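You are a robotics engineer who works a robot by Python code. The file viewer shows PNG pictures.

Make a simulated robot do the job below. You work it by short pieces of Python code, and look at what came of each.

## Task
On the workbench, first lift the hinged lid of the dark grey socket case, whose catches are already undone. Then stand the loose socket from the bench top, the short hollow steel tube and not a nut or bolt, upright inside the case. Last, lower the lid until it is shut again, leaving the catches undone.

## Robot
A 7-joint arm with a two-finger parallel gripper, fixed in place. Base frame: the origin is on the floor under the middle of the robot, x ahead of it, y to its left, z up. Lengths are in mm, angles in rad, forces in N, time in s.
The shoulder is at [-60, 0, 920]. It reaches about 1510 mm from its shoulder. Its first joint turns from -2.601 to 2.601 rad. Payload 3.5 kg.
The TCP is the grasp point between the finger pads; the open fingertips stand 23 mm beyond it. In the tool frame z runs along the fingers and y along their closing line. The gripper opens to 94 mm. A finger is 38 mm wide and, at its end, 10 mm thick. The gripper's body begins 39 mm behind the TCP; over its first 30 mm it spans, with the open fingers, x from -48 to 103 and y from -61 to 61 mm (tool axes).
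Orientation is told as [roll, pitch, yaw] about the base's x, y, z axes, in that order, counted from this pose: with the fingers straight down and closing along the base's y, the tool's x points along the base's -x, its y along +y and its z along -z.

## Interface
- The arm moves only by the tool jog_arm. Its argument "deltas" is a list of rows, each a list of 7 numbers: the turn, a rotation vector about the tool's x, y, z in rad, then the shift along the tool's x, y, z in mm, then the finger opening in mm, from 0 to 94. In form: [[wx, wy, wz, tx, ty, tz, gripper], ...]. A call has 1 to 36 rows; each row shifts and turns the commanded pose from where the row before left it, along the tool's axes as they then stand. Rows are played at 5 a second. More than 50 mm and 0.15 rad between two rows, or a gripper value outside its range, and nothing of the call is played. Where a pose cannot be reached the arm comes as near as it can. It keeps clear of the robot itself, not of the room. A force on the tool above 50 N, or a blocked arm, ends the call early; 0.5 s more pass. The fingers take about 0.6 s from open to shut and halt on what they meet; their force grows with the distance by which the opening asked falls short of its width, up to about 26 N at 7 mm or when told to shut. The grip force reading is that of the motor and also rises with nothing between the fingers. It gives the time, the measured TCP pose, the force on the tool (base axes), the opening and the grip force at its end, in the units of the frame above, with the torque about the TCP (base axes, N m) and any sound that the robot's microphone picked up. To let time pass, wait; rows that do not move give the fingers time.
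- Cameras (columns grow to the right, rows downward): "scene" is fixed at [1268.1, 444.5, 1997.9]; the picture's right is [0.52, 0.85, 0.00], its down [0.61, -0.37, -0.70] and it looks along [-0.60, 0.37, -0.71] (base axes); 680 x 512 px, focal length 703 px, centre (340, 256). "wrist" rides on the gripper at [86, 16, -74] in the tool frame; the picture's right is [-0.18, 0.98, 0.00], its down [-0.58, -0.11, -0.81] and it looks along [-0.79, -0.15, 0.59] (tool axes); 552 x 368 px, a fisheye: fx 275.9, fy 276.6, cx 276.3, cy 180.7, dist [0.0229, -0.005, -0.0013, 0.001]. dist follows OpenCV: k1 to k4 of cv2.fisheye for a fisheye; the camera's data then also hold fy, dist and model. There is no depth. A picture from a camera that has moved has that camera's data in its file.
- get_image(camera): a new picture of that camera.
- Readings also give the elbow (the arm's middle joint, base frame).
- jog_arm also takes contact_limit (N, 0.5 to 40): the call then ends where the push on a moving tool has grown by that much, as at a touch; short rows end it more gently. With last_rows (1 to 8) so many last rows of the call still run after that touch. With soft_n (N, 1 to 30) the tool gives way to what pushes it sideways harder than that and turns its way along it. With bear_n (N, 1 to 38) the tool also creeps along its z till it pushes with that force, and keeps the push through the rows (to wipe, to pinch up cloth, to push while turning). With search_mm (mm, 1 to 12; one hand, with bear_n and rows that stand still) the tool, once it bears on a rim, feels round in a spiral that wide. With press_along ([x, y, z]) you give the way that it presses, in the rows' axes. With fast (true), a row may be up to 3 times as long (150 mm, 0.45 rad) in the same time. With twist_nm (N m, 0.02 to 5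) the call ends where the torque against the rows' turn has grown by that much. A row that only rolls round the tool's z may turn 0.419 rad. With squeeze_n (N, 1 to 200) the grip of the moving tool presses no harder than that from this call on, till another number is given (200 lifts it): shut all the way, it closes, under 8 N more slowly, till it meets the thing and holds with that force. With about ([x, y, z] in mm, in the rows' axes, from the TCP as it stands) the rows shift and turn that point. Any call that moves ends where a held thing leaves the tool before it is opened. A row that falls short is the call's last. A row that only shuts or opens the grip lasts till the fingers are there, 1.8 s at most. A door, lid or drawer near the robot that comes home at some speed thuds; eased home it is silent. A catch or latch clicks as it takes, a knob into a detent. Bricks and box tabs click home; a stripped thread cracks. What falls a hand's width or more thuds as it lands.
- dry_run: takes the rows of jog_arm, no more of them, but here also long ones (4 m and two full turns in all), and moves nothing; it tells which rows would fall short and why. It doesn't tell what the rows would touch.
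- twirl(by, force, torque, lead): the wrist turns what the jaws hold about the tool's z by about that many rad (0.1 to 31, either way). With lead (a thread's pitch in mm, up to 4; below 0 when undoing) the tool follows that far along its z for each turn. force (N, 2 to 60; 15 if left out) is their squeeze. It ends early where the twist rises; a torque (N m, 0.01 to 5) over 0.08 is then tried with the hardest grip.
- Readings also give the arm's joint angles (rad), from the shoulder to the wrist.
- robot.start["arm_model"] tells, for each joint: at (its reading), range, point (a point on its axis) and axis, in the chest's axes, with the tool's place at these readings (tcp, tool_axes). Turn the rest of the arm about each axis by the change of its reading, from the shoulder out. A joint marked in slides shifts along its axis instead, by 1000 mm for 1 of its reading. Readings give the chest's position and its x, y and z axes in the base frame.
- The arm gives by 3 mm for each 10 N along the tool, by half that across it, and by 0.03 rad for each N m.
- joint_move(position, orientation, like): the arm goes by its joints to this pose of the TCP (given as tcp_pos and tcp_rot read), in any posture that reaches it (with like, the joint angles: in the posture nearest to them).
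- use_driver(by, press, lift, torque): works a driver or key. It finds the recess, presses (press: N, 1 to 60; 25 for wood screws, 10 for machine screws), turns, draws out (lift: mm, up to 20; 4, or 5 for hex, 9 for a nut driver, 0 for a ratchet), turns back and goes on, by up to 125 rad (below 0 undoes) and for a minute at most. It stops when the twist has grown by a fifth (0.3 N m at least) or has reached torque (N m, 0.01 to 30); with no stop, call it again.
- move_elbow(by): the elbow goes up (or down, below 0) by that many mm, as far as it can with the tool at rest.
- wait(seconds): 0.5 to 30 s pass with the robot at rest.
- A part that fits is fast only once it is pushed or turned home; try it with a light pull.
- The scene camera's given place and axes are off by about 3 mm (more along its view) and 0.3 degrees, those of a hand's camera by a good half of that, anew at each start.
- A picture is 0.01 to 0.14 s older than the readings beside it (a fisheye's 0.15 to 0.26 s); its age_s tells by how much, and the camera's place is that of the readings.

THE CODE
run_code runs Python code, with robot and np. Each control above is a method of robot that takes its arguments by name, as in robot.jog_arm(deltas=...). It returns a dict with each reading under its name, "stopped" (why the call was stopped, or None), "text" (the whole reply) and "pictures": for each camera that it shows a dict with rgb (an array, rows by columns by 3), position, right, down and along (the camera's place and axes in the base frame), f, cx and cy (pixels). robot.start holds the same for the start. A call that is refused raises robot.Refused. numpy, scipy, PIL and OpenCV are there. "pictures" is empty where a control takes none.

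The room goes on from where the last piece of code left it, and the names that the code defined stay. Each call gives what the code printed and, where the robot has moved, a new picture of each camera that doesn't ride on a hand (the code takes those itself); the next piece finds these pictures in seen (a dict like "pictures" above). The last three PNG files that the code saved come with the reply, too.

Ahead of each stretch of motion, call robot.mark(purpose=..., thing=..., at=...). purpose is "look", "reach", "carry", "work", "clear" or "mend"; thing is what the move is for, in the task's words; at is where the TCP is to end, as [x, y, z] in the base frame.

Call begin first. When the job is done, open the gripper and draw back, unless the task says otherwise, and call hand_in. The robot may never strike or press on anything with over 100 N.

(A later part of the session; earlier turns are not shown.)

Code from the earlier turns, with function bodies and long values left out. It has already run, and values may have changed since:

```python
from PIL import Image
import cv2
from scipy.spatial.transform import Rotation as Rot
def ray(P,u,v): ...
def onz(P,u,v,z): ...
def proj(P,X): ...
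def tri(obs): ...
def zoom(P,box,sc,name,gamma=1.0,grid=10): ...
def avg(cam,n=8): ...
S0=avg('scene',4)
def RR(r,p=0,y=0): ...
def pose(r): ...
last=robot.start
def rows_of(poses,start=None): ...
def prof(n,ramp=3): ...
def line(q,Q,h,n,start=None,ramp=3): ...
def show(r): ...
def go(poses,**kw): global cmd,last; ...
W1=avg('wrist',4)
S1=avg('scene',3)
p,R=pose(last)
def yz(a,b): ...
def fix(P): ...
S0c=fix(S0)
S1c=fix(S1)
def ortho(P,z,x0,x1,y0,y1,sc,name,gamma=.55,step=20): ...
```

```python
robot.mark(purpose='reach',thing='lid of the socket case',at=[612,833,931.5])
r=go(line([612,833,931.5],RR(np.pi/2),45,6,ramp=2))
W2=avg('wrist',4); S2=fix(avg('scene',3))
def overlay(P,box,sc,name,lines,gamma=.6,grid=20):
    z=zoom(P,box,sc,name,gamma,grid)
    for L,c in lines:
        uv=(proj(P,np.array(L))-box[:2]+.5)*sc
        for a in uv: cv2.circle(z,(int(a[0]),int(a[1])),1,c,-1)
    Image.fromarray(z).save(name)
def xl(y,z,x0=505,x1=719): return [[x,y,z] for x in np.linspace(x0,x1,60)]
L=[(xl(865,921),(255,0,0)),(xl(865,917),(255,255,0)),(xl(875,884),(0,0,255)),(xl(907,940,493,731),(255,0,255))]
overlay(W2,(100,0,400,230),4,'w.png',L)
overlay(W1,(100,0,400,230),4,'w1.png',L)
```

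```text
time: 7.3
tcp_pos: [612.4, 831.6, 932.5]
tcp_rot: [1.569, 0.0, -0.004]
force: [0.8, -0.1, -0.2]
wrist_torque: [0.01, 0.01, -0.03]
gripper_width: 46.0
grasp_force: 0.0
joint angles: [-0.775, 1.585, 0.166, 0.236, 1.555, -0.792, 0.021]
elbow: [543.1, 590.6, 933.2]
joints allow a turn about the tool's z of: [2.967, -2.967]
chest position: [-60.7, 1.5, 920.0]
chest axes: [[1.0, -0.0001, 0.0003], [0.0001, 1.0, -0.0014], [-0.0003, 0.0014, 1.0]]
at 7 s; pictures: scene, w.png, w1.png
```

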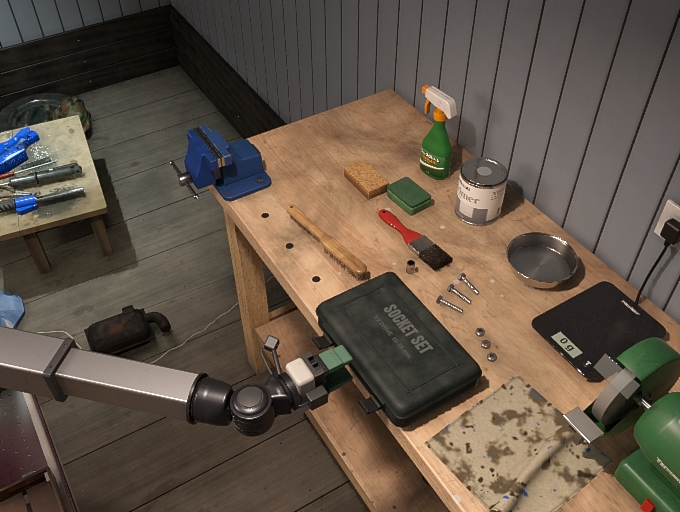

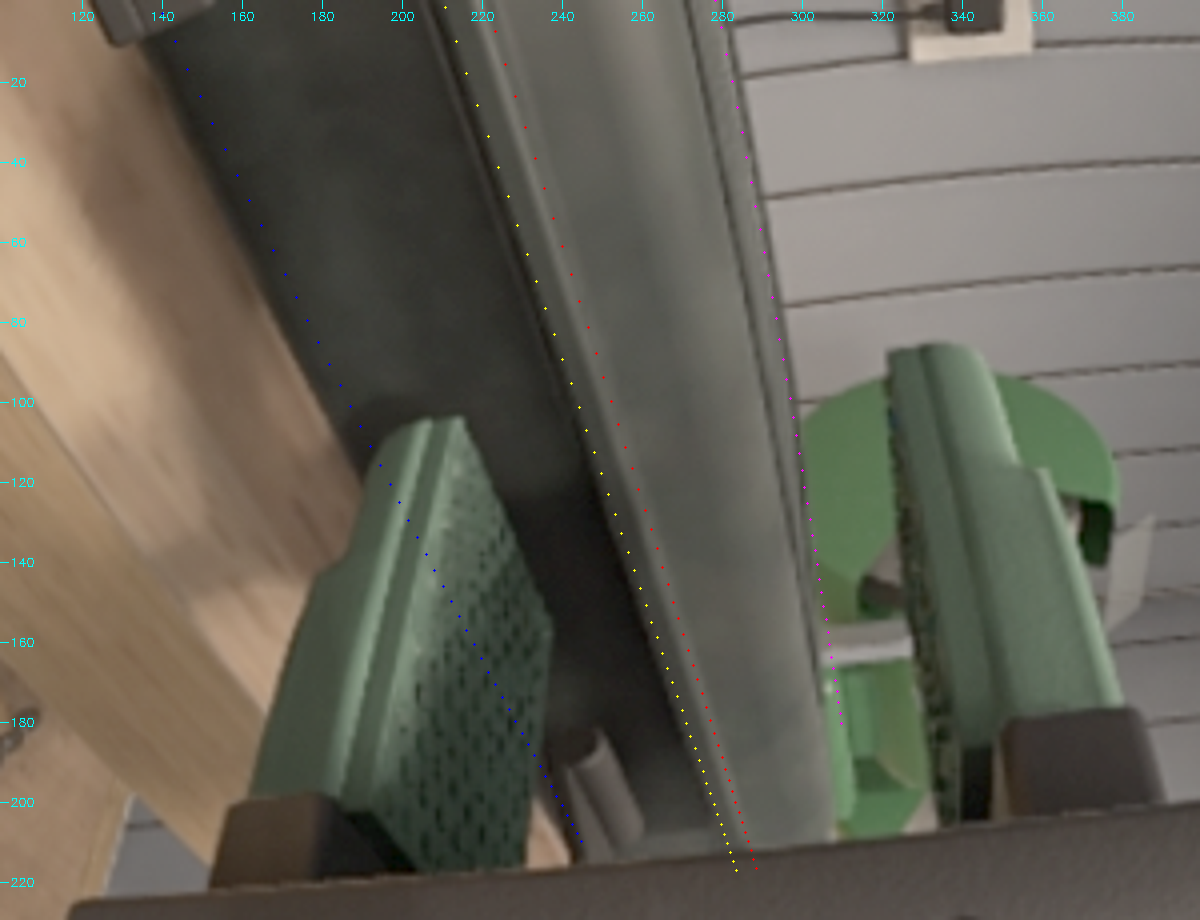

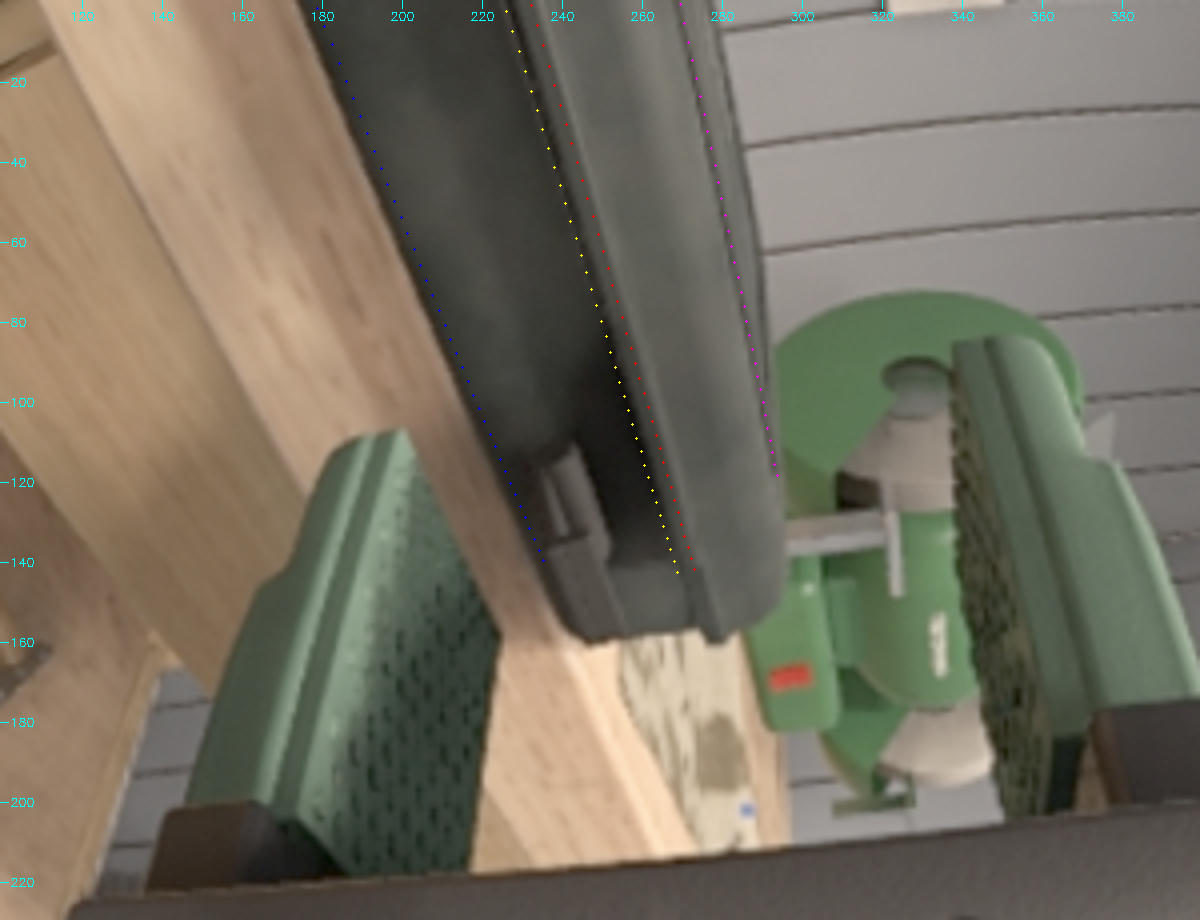

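```python
robot.mark(purpose='reach',thing='lid of the socket case',at=[612,850.5,932.5])
r=go(line([612,850.5,932.5],RR(np.pi/2),45,4,ramp=0),contact_limit=3)
if not r['stopped']:
    robot.mark(purpose='work',thing='lid of the socket case',at=[612,853,960])
    P=[(np.array([612,y,z]),RR(np.pi/2),45) for y,z in ((850.5,936),(850.5,940),(850.5,945),(850.7,950),(851.5,955),(853,960))]
    r=go(P,contact_limit=8)
W3=avg('wrist',4); S3=fix(avg('scene',3))
overlay(W3,(100,0,400,230),4,'w.png',L)
zoom(S3,(260,250,500,440),5,'s.png',0.6,20);
```

```text
time: 8.9
tcp_pos: [611.8, 849.4, 934.3]
tcp_rot: [1.569, 0.0, -0.004]
force: [-0.1, -0.4, 0.8]
wrist_torque: [-0.01, -0.01, 0.0]
gripper_width: 46.0
grasp_force: 0.0
joint angles: [-0.787, 1.588, 0.171, 0.241, 1.552, -0.78, 0.024]
elbow: [541.6, 601.5, 934.5]
joints allow a turn about the tool's z of: [2.967, -2.967]
chest position: [-60.7, 1.5, 920.0]
chest axes: [[1.0, 0.0, 0.0003], [0.0, 1.0, -0.0014], [-0.0003, 0.0014, 1.0]]
stopped in row 4: the force on the tool changed by as much as was asked; the commanded pose now lies on the row's line, as far along as the tool got
at 9 s; pictures: scene, w.png, s.png
```

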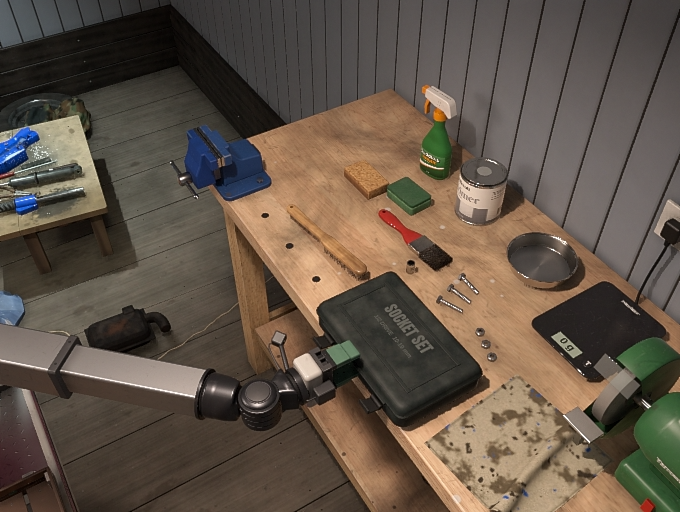

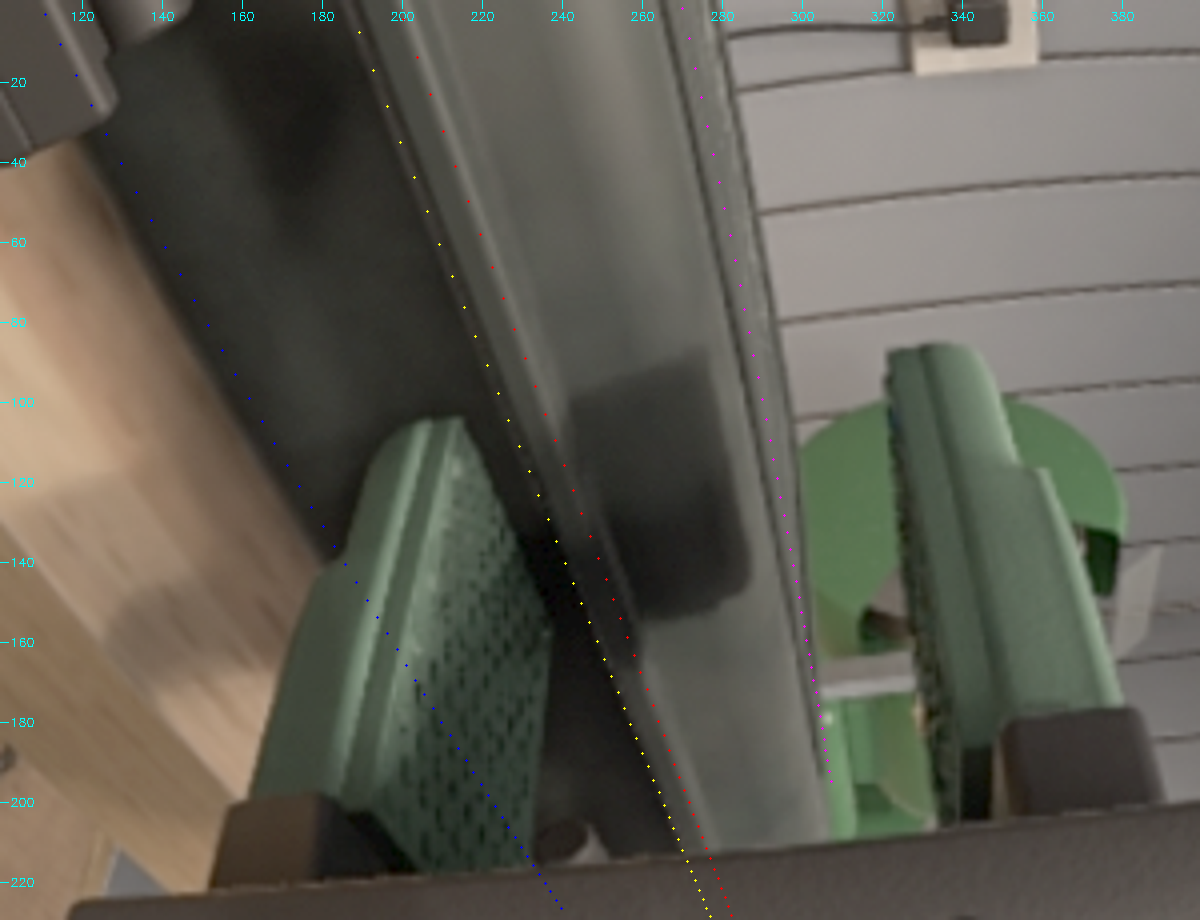

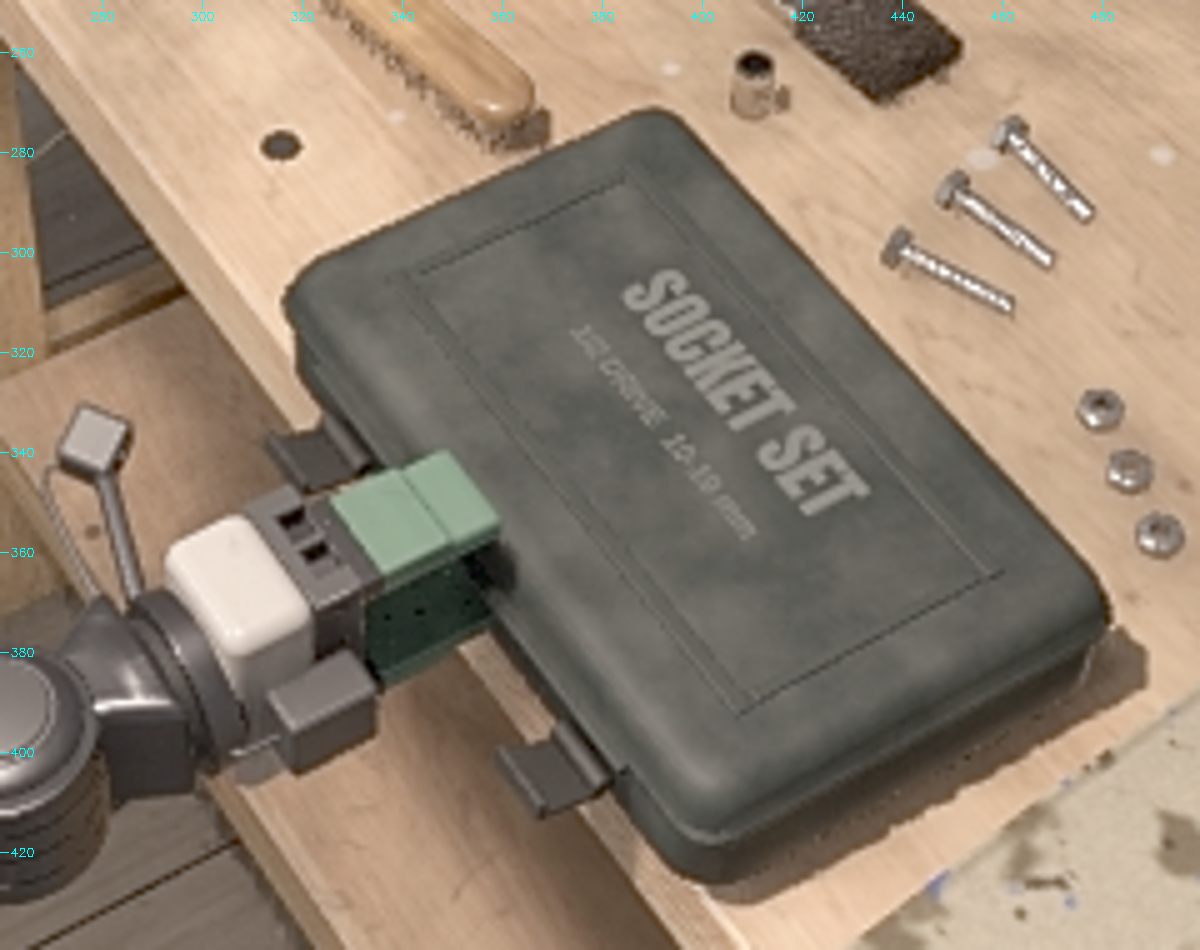

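```python
a=cv2.cvtColor(S1['rgb'][290:370,370:450],cv2.COLOR_RGB2GRAY).astype(np.float32);b=cv2.cvtColor(S3['rgb'][290:370,370:450],cv2.COLOR_RGB2GRAY).astype(np.float32)
print(cv2.findTransformECC(a,b,np.eye(2,3,dtype=np.float32),cv2.MOTION_TRANSLATION))
cmd=[np.array([612,849.5,932.5]),RR(np.pi/2),45]
robot.mark(purpose='work',thing='lid of the socket case',at=[612,853,961])
P=[(np.array([612,y,z]),RR(np.pi/2),45) for y,z in ((849.1,936),(849.1,941),(849.1,946),(849.3,951),(850.5,956),(853,961))]
r=go(P,contact_limit=10)
W4=avg('wrist',4); S4=fix(avg('scene',3))
overlay(W4,(100,0,400,230),4,'w.png',L)
zoom(S4,(260,250,500,440),5,'s.png',0.6,20);
```

```text
(0.9906370368711246, array([[ 1.   ,  0.   ,  0.545],
       [ 0.   ,  1.   , -0.259]], dtype=float32))
time: 10.6
tcp_pos: [611.5, 850.0, 962.1]
tcp_rot: [1.568, 0.001, -0.002]
force: [-0.1, -1.3, -0.8]
wrist_torque: [-0.04, 0.03, 0.02]
gripper_width: 46.3
grasp_force: 0.1
joint angles: [-0.791, 1.618, 0.173, 0.243, 1.52, -0.778, 0.07]
elbow: [537.1, 606.3, 960.5]
joints allow a turn about the tool's z of: [2.793, -2.967]
chest position: [-60.7, 1.4, 920.0]
chest axes: [[1.0, 0.0, 0.0003], [0.0, 1.0, -0.0013], [-0.0003, 0.0013, 1.0]]
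at 11 s; pictures: scene, w.png, s.png
```

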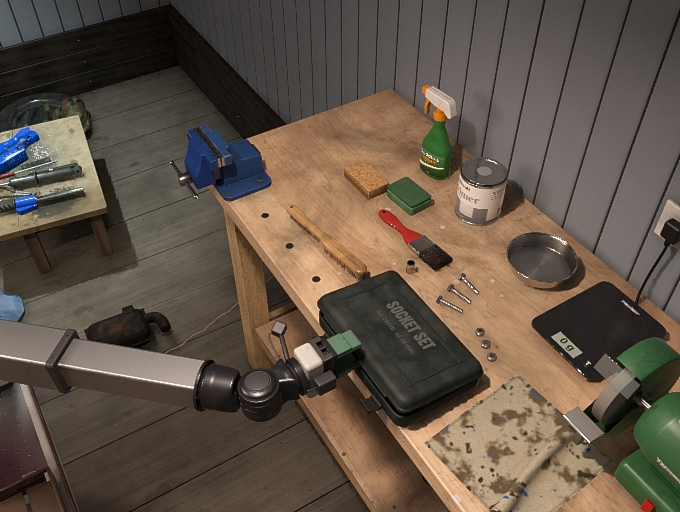

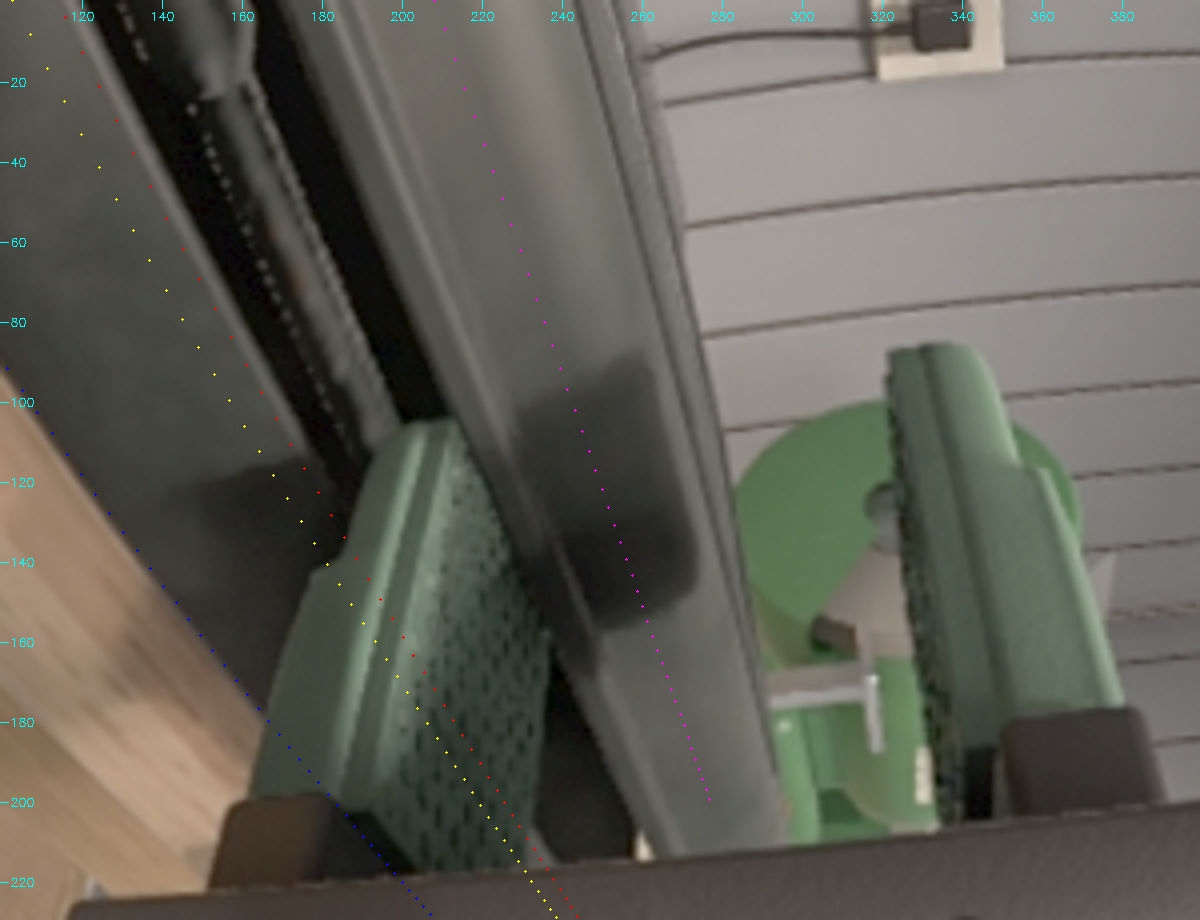

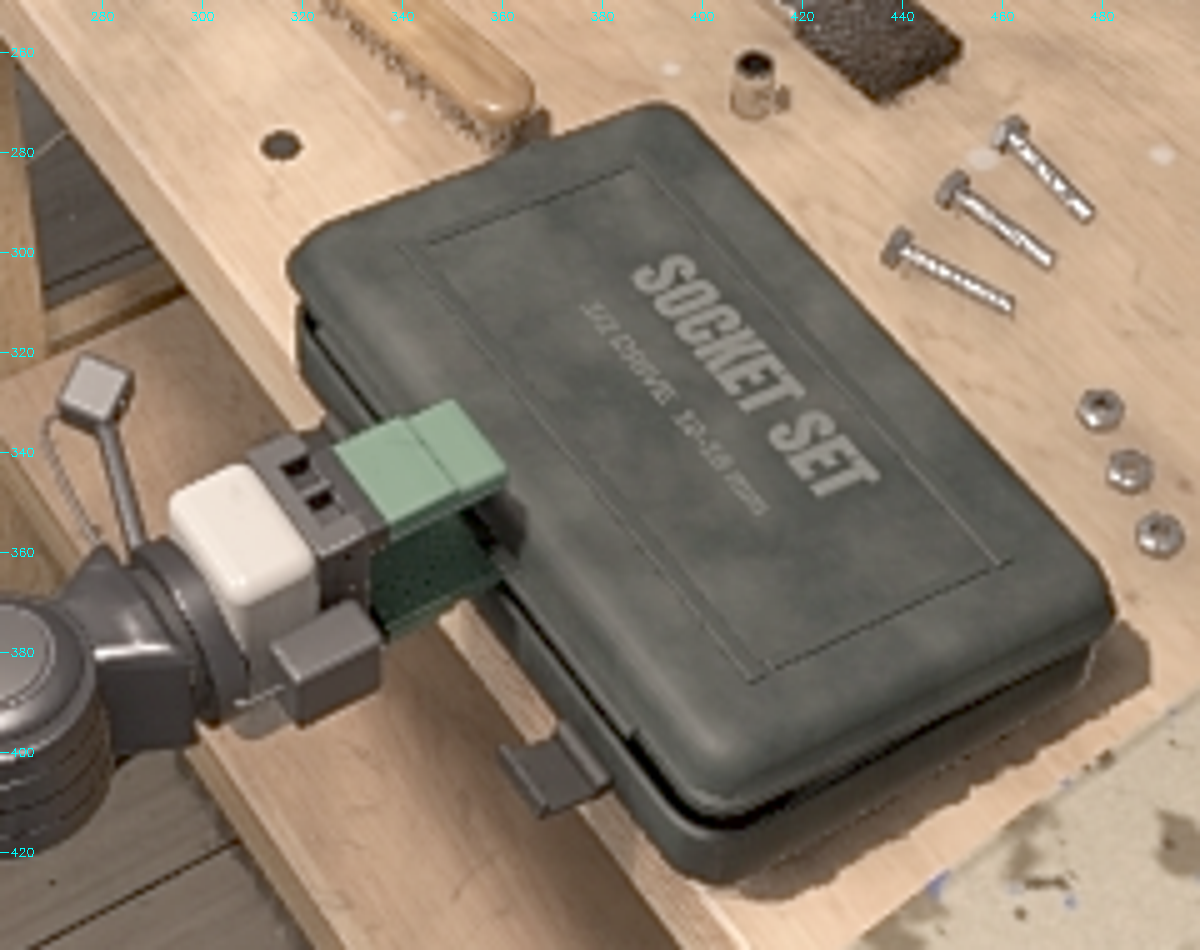

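```python
H=np.array([1066.,916.]); XG=612
def lidpose(th,hd,e,g,x=None,rc=192):
    t=np.radians(th); R=RR(np.pi/2-np.radians(hd))
    C=np.array([x or XG,H[0]-rc*np.cos(t),H[1]+rc*np.sin(t)])
    return (C+(e-23)*R[:,2]+g/2*R[:,1],R,g)
cmd=[np.array([612,851,961.]),RR(np.pi/2),45]
seq=[(8,3,1,45),(10,8,5,45),(12.5,12,10,45),(16,16,15,45),(20,20,19,45),(25,24.5,22,41),(30,29,24,37),(35.5,33.5,25,33),(41,38,25,33),(46.5,42,25,33),(52,46,25,33),(57.5,49.5,25,33),(63,53,25,33),(67.5,55.5,25,33),(70,57,25,33)]
P=[lidpose(*s) for s in seq]
print(np.array(rows_of(P)))
print(robot.dry_run(deltas=rows_of(P))['text'])
robot.mark(purpose='work',thing='lid of the socket case',at=P[-1][0].tolist())
r=go(P)
W5=avg('wrist',4); S5=fix(avg('scene',3))
zoom(W5,(0,0,552,260),3,'w.png',.6,20)
zoom(S5,(290,170,530,440),5,'s.png',0.6,20);
```

```text
[[ 0.052  0.     0.     0.     5.342  4.076 45.   ]
 [ 0.087  0.     0.     0.     8.148  6.73  45.   ]
 [ 0.07   0.     0.     0.     9.215  7.076 45.   ]
 [ 0.07   0.     0.     0.    12.221  7.049 45.   ]
 [ 0.07   0.     0.     0.    13.617  6.047 45.   ]
 [ 0.079  0.     0.     0.    14.749  5.342 41.   ]
 [ 0.079  0.     0.     0.    14.591  4.325 37.   ]
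 [ 0.079  0.     0.     0.    16.176  3.493 33.   ]
 [ 0.079  0.     0.     0.    18.153  2.814 33.   ]
 [ 0.07   0.     0.     0.    18.151  2.992 33.   ]
 [ 0.07   0.     0.     0.    18.097  3.471 33.   ]
 [ 0.061  0.     0.     0.    18.056  3.806 33.   ]
 [ 0.061  0.     0.     0.    17.947  4.44  33.   ]
 [ 0.044  0.     0.     0.    14.63   3.917 33.   ]
 [ 0.026  0.     0.     0.     8.096  2.351 33.   ]]
every row is in reach
time: 14.1
tcp_pos: [611.5, 1016.2, 1105.6]
tcp_rot: [0.572, -0.003, 0.002]
force: [1.1, -3.2, 3.2]
wrist_torque: [-0.09, -0.03, 0.06]
gripper_width: 33.1
grasp_force: 0.3
joint angles: [-0.941, 1.855, 0.291, 0.356, 0.332, -1.382, 0.955]
elbow: [555.1, 840.4, 1222.9]
joints allow a turn about the tool's z of: [1.92, -3.84]
chest position: [-60.7, 1.5, 920.0]
chest axes: [[1.0, 0.0, 0.0003], [0.0, 1.0, -0.0014], [-0.0003, 0.0014, 1.0]]
at 14 s; pictures: scene, w.png, s.png
```

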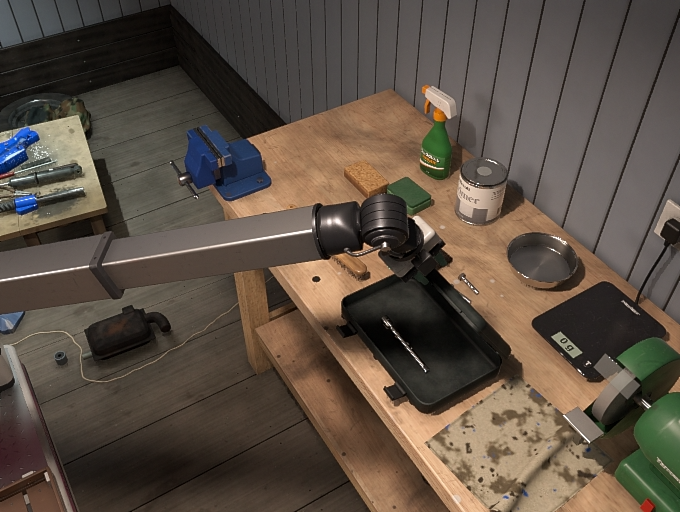

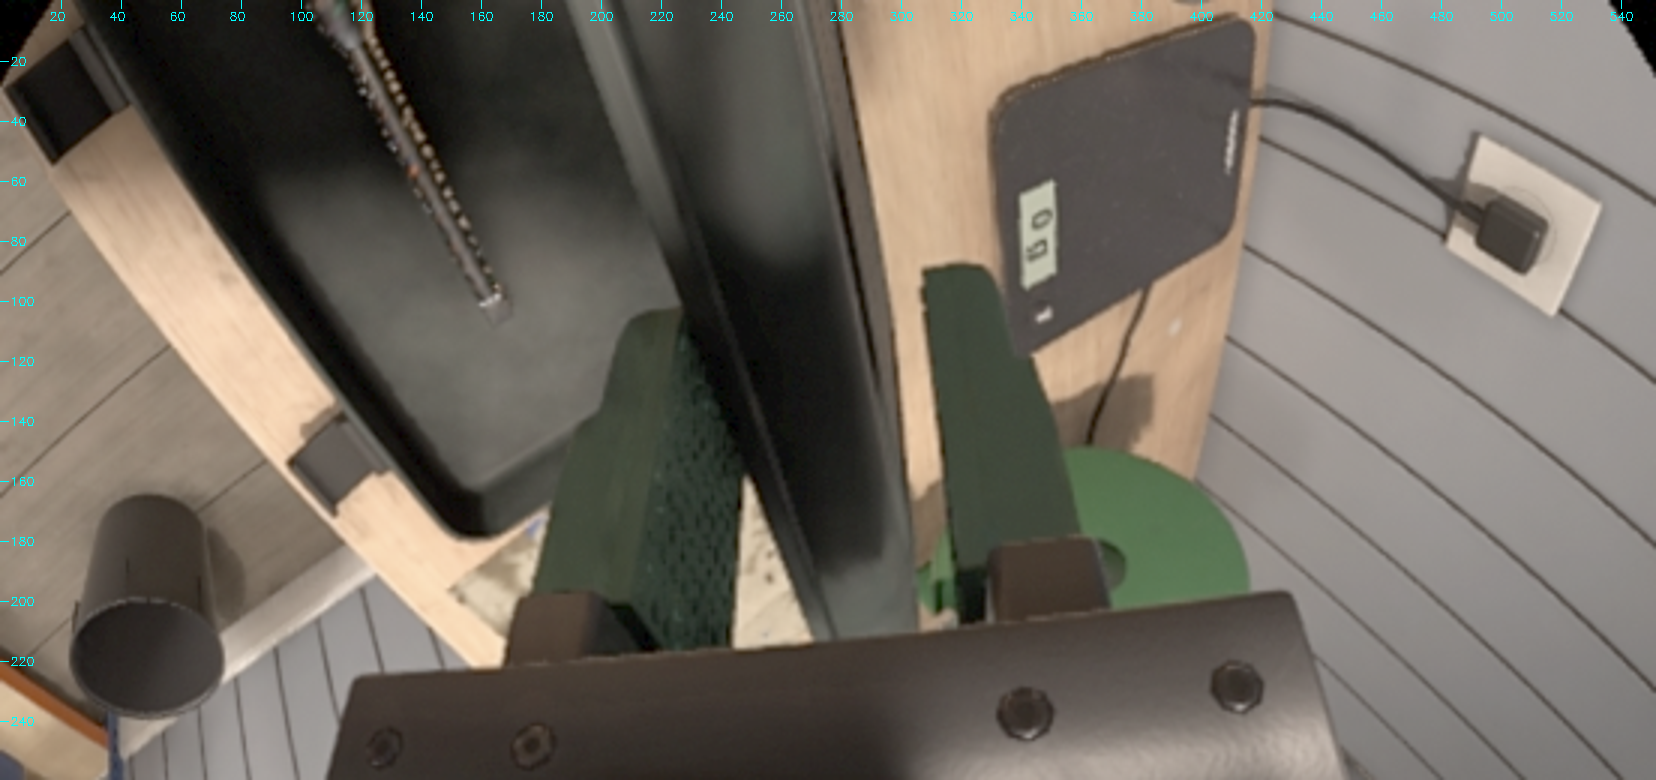

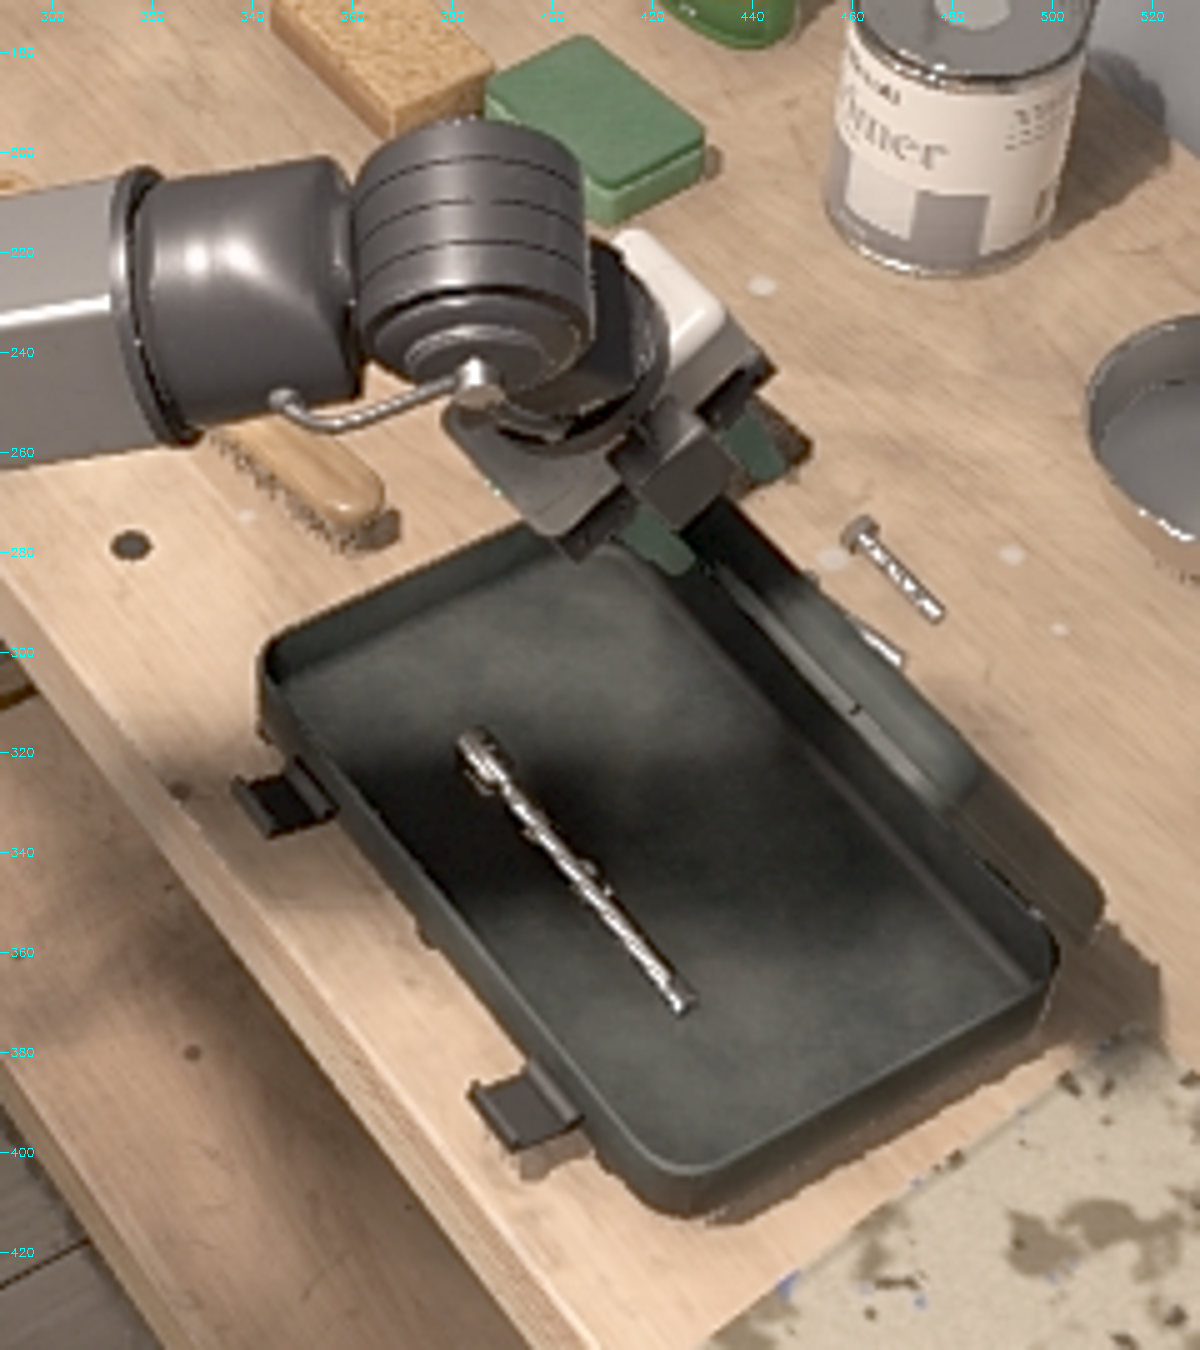

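```python
ortho(S5,916,400,820,820,1180,3,'o1.png')
print('catch tip R',tri([(S5,392,399),(W5,110,170.5)]))
print('catch tip R-left',tri([(S5,383.5,387.5),(W5,95.5,153)]))
print('catch L tip right',tri([(S5,342.8,336.5),(W5,17,53.5)]))
print('bar end',tri([(S5,426,371),(W5,166,105)]))
d=ray(S5,460.3,311.5)
for x in (715,719,723,727): print(x,S5['position']+d*(x-S5['position'][0])/d[0])
W5=avg('wrist',16);S5=fix(avg('scene',12))
zoom(W5,(170,0,340,220),6,'w.png',.4,20)
zoom(S5,(400,235,530,400),8,'s.png',0.4,10);
```

```text
catch tip R (array([709.049, 892.328, 905.149]), [array([-0.9,  0. ]), array([ 1.3, -0.1])])
catch tip R-left (array([679.43 , 893.318, 903.777]), [array([-1.1, -0. ]), array([ 1.7, -0.1])])
catch L tip right (array([540.895, 891.85 , 905.496]), [array([-0.3, -0.1]), array([0.7, 0.1])])
bar end (array([684.252, 988.691, 890.526]), [array([-0.8,  0.2]), array([ 1.2, -0.1])])
715 [ 715.    1020.097 1078.24 ]
719 [ 719.    1015.934 1084.891]
723 [ 723.    1011.771 1091.542]
727 [ 727.    1007.609 1098.193]
at 14 s; pictures: o1.png, w.png, s.png
```

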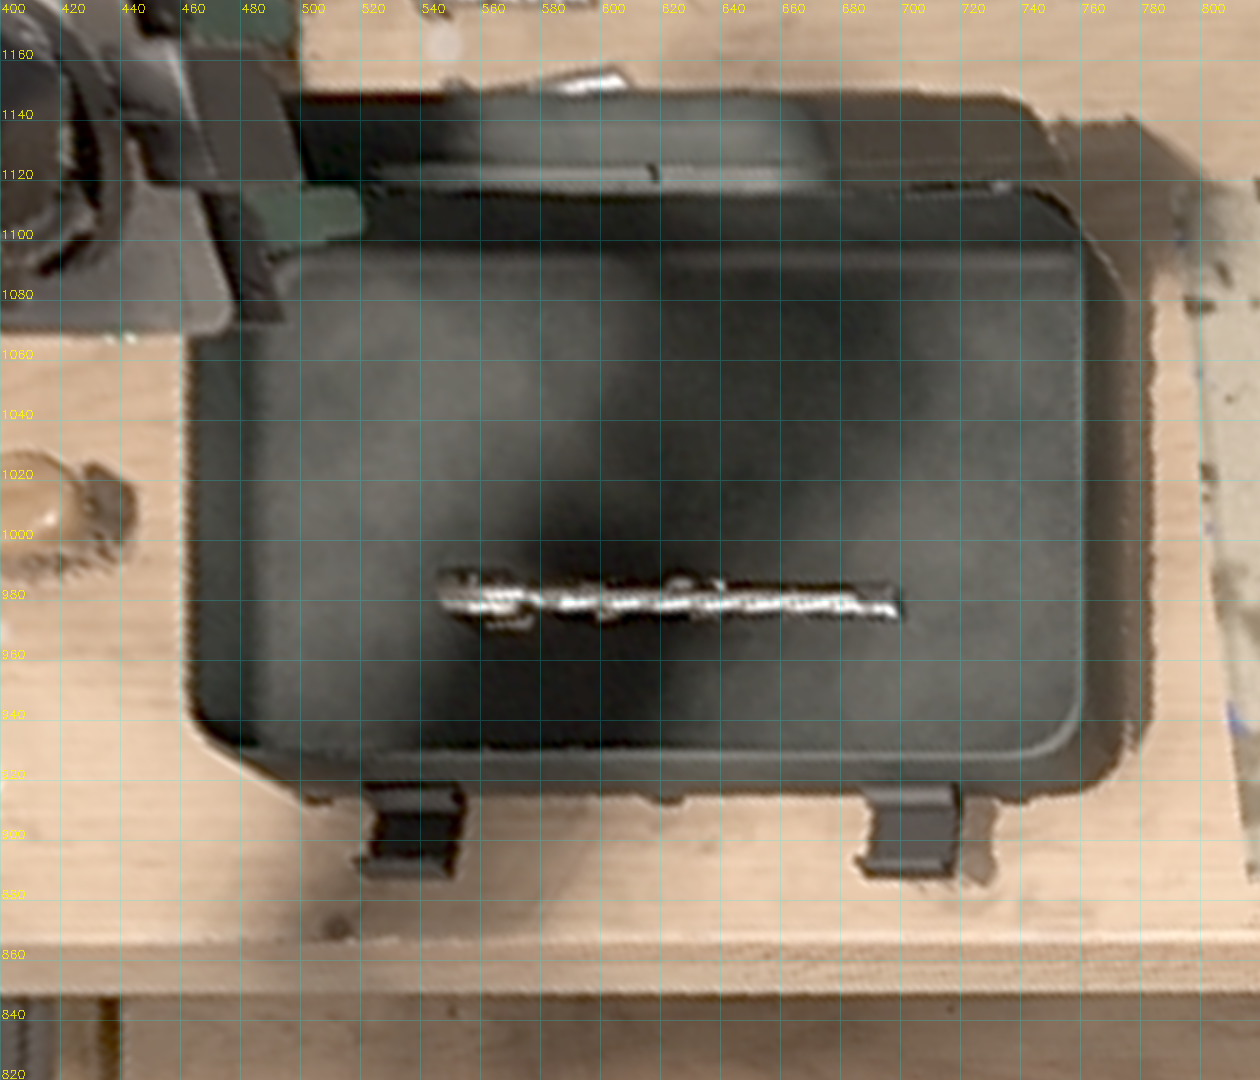

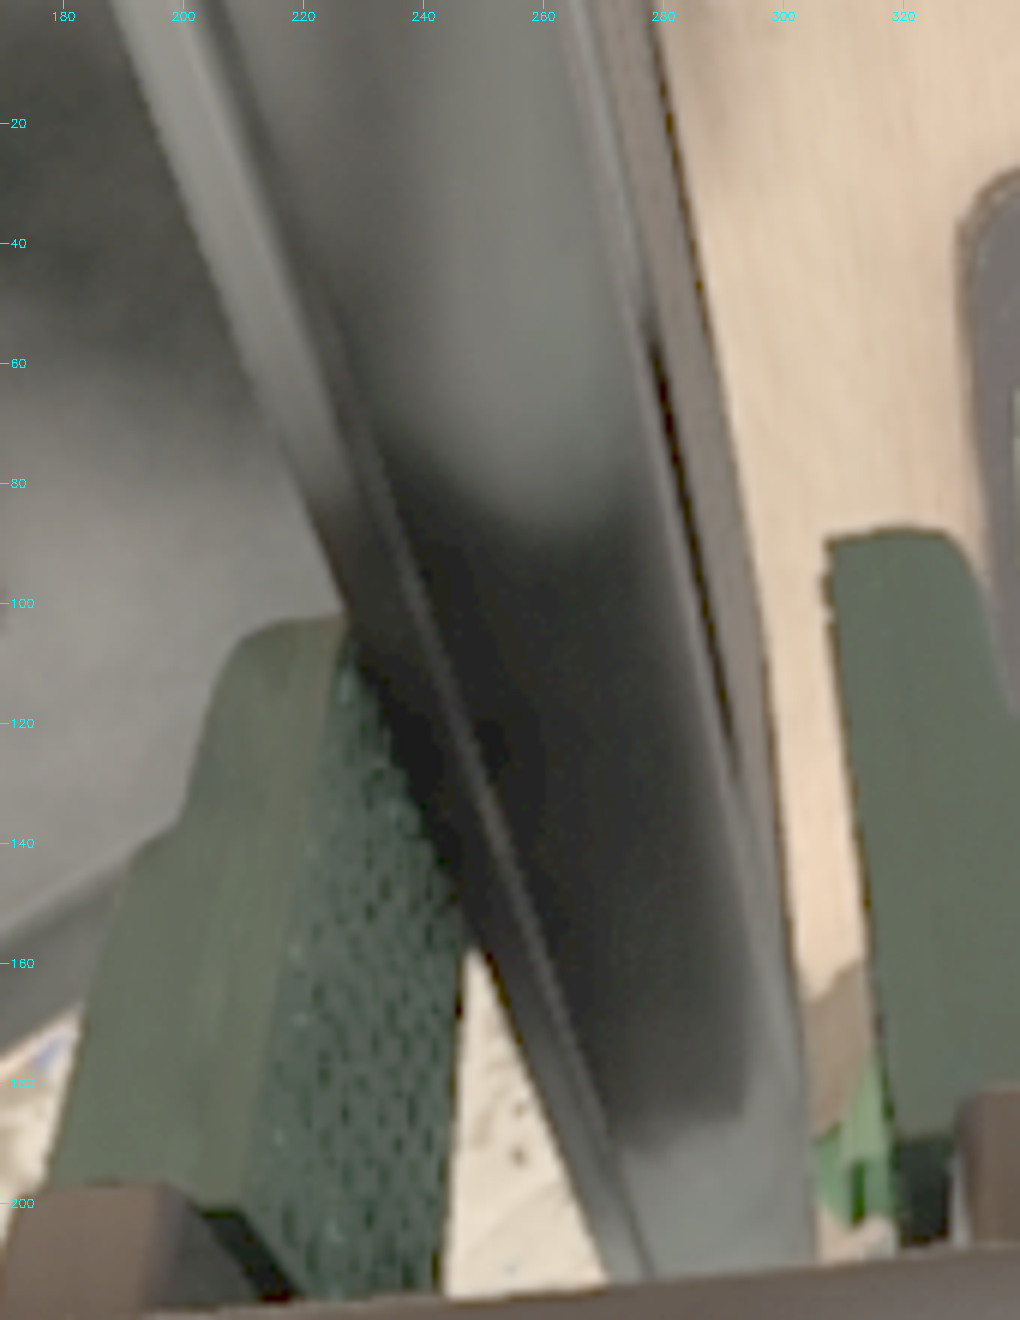

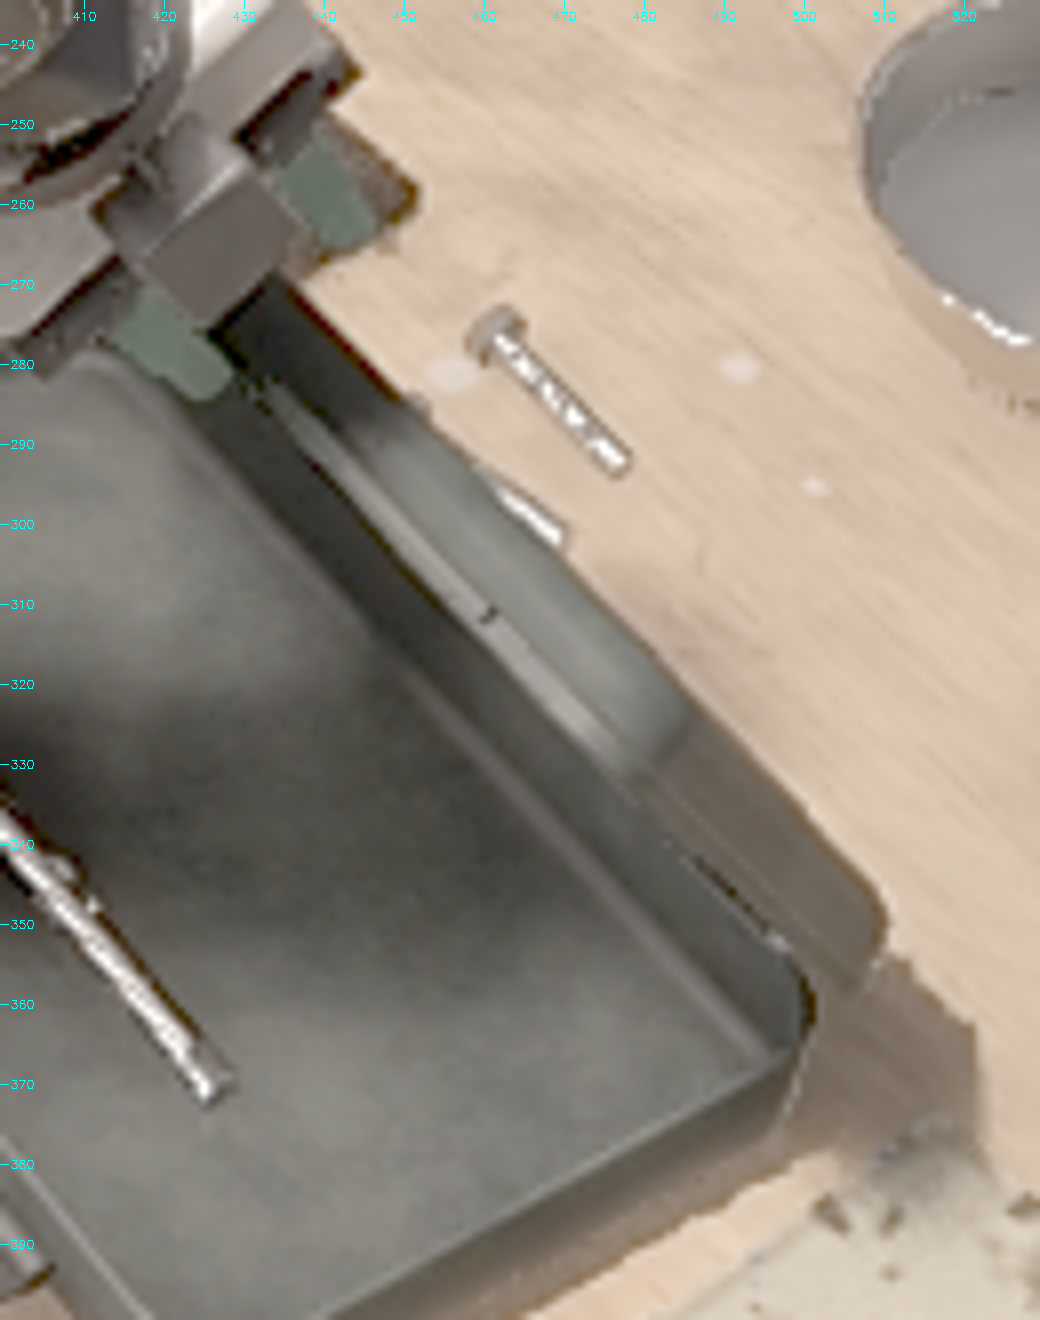

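```python
p,R=pose(last); cmd=[p,R,33]
tip=p+23*R[:,2]-16.55*R[:,1]; print(tip)
P=[]
for s,g in ((.5,33),(1,26),(1,18),(1,10),(1,0),(1,0),(1,0),(1,0)):
    Q=Rot.from_rotvec([np.radians(3)*s,0,0]).as_matrix()@R
    t=tip-0.9*s*R[:,2]
    P.append((t-23*Q[:,2]+max(g,5)/2*Q[:,1],Q,g))
print(np.array(rows_of(P)))
robot.mark(purpose='mend',thing='lid of the socket case',at=P[-1][0].tolist())
r=go(P)
W6=avg('wrist',8); S6=fix(avg('scene',6))
zoom(W6,(170,0,380,220),5,'w.png',.4,20)
zoom(S6,(380,235,530,400),7,'s.png',0.4,10);
```

```text
[ 611.588 1014.735 1077.303]
[[-0.026 -0.     0.     0.001 -0.658 -0.874 33.   ]
 [-0.026 -0.     0.     0.001 -4.095 -0.782 26.   ]
 [ 0.     0.     0.    -0.    -4.    -0.    18.   ]
 [ 0.     0.     0.    -0.    -4.    -0.    10.   ]
 [ 0.     0.     0.     0.    -2.5    0.     0.   ]
 [ 0.     0.     0.     0.     0.     0.     0.   ]
 [ 0.     0.     0.     0.     0.     0.     0.   ]
 [ 0.     0.     0.     0.     0.     0.     0.   ]]
time: 15.8
tcp_pos: [611.5, 1002.8, 1098.3]
tcp_rot: [0.622, 0.001, 0.001]
force: [-0.1, -1.9, 1.2]
mean force: [0.19, -1.63, 0.92]
wrist_torque: [-0.07, -0.02, 0.0]
gripper_width: 4.7
grasp_force: 25.9
joint angles: [-0.93, 1.848, 0.281, 0.347, 0.368, -1.34, 0.937]
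elbow: [554.2, 822.6, 1212.4]
joints allow a turn about the tool's z of: [1.92, -3.84]
chest position: [-60.7, 1.6, 920.0]
chest axes: [[1.0, 0.0, 0.0003], [0.0, 1.0, -0.0016], [-0.0003, 0.0016, 1.0]]
at 16 s; pictures: scene, w.png, s.png
```

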